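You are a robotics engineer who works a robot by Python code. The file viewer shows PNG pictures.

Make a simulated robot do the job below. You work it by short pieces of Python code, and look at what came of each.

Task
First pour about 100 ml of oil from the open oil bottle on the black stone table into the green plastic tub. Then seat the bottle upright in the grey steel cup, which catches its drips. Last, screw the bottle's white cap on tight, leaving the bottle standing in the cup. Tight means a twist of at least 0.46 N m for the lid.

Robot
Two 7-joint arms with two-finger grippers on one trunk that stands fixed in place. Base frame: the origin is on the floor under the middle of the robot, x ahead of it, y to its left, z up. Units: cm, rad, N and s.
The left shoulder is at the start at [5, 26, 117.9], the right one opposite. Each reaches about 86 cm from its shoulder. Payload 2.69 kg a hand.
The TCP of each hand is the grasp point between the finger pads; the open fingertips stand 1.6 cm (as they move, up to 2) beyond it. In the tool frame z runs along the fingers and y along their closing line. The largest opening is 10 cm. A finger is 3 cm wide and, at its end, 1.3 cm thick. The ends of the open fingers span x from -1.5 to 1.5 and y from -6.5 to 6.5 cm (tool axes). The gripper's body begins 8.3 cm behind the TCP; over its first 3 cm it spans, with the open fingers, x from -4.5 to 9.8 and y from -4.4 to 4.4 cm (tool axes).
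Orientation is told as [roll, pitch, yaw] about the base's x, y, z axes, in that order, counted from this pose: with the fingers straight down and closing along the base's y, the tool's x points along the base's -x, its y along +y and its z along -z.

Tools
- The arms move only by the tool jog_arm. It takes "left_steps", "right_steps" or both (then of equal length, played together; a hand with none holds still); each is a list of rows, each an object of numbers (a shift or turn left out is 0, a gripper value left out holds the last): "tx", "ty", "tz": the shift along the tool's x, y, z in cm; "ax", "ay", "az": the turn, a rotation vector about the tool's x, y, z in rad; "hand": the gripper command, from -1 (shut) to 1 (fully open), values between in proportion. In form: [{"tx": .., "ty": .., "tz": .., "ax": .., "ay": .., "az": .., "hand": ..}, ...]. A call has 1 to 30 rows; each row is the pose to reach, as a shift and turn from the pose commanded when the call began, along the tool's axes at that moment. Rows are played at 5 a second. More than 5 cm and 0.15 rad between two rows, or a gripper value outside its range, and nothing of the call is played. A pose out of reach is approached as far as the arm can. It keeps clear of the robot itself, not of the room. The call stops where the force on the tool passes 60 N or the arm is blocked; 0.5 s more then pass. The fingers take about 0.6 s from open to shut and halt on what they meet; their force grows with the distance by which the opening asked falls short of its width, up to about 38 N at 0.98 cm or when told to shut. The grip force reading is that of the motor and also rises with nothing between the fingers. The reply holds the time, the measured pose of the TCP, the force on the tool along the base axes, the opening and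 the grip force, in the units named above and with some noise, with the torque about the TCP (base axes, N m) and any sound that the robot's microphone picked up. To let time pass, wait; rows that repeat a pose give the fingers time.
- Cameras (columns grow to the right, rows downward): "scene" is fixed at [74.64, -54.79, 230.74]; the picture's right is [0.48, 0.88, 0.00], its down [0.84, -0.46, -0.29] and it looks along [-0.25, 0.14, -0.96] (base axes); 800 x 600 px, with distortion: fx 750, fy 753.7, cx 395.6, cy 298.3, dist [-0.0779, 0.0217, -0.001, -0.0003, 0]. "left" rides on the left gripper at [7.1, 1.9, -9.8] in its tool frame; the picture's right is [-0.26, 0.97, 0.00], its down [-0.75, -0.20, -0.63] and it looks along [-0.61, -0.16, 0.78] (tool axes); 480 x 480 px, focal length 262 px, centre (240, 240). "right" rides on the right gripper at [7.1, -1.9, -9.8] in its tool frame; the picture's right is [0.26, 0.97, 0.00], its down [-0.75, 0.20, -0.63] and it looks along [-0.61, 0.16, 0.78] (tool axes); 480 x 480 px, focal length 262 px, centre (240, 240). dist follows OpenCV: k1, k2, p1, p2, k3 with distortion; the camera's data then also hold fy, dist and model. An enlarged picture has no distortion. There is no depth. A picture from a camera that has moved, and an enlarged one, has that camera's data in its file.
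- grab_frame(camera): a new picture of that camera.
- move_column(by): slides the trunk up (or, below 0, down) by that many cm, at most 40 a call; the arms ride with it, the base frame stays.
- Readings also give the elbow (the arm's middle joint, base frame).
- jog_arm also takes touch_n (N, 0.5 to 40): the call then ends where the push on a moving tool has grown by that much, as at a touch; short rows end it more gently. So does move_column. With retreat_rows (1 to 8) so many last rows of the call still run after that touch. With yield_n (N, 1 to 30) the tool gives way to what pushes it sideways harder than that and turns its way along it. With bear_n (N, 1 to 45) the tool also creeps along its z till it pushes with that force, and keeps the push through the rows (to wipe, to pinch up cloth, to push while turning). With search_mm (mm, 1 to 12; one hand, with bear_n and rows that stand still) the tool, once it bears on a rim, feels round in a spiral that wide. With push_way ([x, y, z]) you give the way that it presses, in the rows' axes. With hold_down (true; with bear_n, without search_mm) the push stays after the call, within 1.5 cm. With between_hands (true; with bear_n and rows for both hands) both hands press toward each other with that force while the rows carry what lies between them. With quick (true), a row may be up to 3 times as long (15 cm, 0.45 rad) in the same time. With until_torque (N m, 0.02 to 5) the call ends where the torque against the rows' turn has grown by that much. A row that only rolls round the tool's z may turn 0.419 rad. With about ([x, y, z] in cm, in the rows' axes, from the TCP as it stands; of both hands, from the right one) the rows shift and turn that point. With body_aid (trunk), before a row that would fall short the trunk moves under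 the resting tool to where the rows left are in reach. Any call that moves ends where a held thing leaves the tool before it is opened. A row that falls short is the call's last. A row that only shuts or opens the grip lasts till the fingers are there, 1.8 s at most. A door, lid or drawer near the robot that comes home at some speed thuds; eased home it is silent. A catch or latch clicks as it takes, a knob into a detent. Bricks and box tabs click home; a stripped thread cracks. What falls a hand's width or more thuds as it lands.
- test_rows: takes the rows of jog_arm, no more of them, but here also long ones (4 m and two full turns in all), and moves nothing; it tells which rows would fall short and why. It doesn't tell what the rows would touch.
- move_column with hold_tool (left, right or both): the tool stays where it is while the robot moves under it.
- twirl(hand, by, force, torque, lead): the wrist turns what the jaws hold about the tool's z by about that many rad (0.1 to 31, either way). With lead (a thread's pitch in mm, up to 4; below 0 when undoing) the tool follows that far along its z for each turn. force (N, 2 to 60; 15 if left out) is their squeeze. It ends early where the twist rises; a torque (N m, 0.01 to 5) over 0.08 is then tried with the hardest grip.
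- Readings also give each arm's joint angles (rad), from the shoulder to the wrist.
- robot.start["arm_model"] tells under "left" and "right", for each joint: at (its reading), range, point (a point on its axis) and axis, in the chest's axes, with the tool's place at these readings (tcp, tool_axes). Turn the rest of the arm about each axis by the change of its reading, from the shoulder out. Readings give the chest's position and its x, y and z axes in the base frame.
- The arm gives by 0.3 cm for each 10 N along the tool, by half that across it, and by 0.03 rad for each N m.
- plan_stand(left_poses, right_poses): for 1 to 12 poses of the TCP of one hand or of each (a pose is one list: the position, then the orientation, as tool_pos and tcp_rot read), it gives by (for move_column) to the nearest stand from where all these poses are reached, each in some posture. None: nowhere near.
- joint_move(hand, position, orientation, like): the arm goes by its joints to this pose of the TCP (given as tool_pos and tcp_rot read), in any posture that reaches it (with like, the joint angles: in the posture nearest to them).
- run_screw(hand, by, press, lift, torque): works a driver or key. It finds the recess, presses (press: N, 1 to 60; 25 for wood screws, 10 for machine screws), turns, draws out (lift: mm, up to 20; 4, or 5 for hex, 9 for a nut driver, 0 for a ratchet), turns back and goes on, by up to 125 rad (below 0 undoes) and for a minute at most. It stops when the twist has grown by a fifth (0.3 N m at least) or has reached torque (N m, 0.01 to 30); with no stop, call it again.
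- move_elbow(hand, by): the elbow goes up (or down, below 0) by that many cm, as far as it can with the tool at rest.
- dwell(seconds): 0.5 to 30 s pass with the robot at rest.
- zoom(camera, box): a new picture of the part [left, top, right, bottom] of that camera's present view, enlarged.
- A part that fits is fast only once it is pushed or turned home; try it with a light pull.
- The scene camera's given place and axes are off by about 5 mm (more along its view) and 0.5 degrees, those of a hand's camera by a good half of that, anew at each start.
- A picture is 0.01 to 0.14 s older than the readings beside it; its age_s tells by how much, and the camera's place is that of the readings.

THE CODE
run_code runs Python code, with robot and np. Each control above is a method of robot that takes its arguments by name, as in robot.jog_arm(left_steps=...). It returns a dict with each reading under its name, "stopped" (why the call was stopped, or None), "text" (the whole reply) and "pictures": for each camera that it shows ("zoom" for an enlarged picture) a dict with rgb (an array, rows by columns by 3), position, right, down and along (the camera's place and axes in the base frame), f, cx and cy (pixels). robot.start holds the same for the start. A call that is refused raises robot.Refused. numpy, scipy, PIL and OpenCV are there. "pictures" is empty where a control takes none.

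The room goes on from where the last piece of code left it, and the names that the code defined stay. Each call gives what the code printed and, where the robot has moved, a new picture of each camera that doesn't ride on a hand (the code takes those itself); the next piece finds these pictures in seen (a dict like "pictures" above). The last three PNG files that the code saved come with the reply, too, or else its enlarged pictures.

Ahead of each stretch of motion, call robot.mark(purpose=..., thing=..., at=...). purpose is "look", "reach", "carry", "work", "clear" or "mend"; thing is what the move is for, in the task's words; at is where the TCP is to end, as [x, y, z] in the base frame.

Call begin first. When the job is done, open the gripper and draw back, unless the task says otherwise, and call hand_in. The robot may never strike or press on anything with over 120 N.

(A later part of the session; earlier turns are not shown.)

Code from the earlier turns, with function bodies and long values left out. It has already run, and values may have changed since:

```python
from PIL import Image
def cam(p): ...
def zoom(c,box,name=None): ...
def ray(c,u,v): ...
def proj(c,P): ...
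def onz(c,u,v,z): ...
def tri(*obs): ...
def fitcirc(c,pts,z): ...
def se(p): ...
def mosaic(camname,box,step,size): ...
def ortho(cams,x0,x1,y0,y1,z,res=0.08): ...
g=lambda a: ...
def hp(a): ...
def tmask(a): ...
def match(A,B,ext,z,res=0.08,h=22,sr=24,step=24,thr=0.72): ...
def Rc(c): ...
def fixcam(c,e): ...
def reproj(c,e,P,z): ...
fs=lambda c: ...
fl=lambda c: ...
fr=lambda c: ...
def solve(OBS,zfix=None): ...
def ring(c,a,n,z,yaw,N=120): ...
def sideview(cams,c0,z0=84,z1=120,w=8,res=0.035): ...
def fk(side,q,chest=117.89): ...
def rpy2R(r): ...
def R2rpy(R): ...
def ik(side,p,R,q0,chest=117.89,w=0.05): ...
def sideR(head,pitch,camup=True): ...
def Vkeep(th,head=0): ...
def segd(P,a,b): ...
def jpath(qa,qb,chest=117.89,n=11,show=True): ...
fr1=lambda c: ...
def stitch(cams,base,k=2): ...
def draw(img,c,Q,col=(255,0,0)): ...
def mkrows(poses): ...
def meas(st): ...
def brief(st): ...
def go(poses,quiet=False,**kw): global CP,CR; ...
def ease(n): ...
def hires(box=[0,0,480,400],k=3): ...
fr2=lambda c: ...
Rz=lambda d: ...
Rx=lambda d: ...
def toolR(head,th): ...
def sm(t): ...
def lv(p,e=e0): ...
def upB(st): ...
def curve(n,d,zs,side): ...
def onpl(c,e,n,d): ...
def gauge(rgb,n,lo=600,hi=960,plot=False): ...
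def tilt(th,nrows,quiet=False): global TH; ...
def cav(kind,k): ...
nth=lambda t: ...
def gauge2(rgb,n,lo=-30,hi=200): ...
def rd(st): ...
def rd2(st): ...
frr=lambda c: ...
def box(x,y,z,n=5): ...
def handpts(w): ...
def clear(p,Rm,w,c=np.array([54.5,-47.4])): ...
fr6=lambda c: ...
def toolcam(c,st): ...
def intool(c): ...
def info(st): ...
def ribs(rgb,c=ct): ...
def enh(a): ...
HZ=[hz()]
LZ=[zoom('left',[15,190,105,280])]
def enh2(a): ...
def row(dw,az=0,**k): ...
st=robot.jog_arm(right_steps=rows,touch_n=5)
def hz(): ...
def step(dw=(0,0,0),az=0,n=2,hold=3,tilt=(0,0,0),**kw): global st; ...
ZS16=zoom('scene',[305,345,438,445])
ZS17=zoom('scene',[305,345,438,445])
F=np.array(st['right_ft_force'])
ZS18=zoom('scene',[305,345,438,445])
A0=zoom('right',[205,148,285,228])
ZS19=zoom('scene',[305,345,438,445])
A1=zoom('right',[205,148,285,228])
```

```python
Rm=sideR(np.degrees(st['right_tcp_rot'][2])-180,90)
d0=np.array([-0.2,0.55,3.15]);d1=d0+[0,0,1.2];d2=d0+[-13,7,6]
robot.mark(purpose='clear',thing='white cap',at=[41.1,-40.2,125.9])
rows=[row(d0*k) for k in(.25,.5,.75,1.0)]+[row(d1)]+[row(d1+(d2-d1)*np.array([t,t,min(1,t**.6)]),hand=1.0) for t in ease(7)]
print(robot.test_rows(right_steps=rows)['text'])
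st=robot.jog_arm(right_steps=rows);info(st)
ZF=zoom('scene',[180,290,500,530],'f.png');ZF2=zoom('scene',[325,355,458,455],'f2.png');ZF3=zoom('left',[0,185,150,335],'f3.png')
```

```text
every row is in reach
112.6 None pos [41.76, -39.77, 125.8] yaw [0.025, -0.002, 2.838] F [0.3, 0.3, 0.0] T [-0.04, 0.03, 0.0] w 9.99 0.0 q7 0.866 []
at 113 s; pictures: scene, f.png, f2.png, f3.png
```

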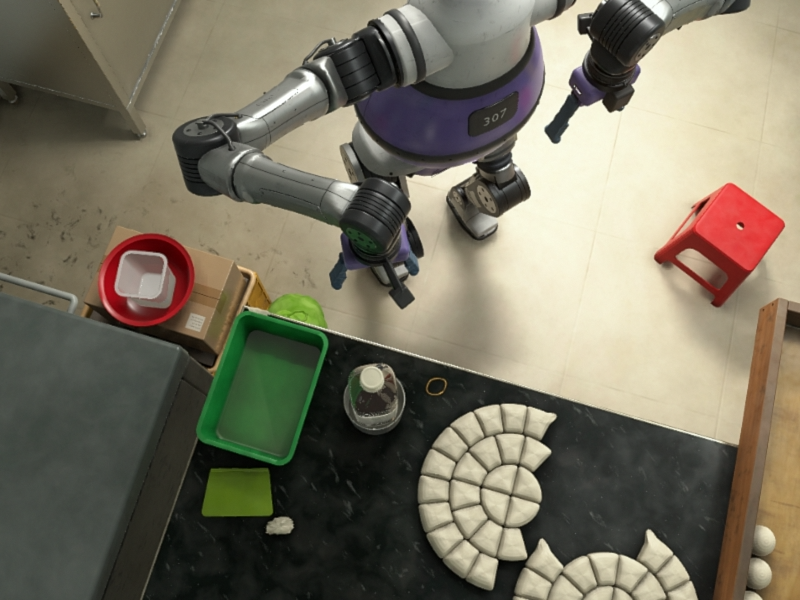

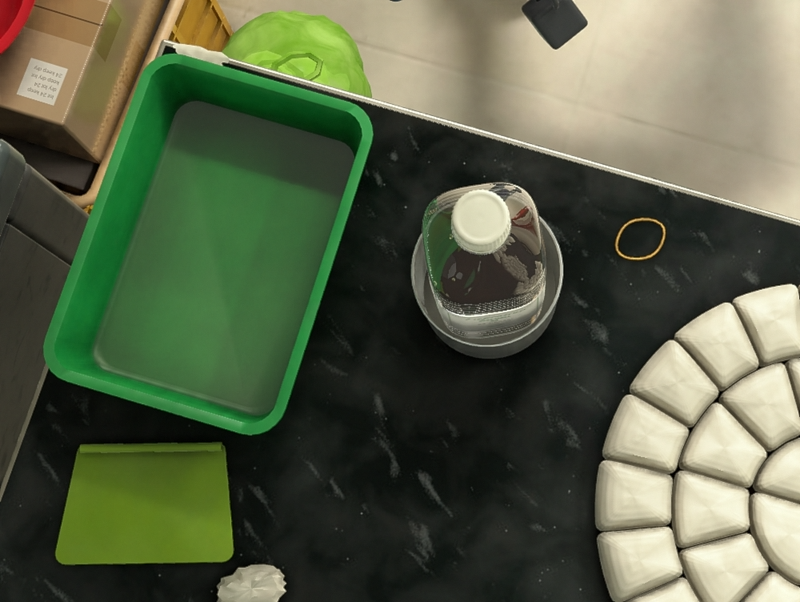

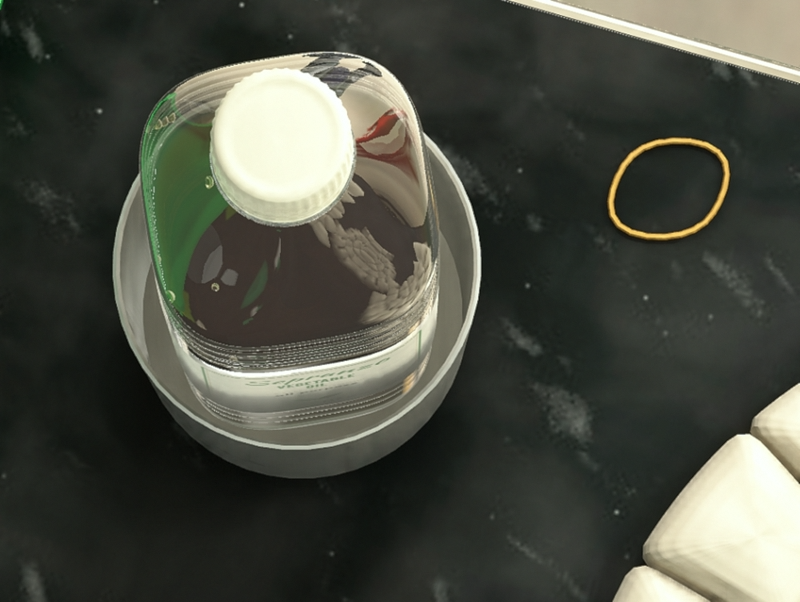

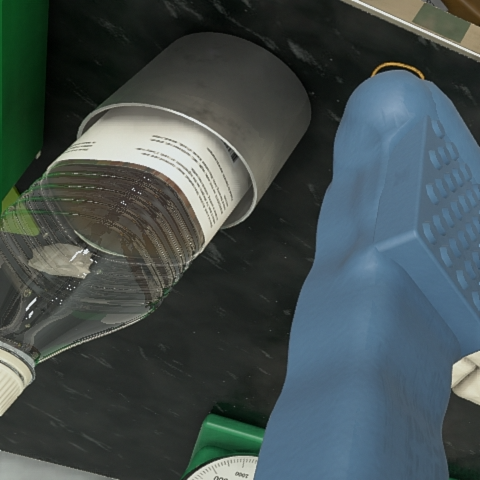

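Request:
hand_in()

```text
Handed in.
```

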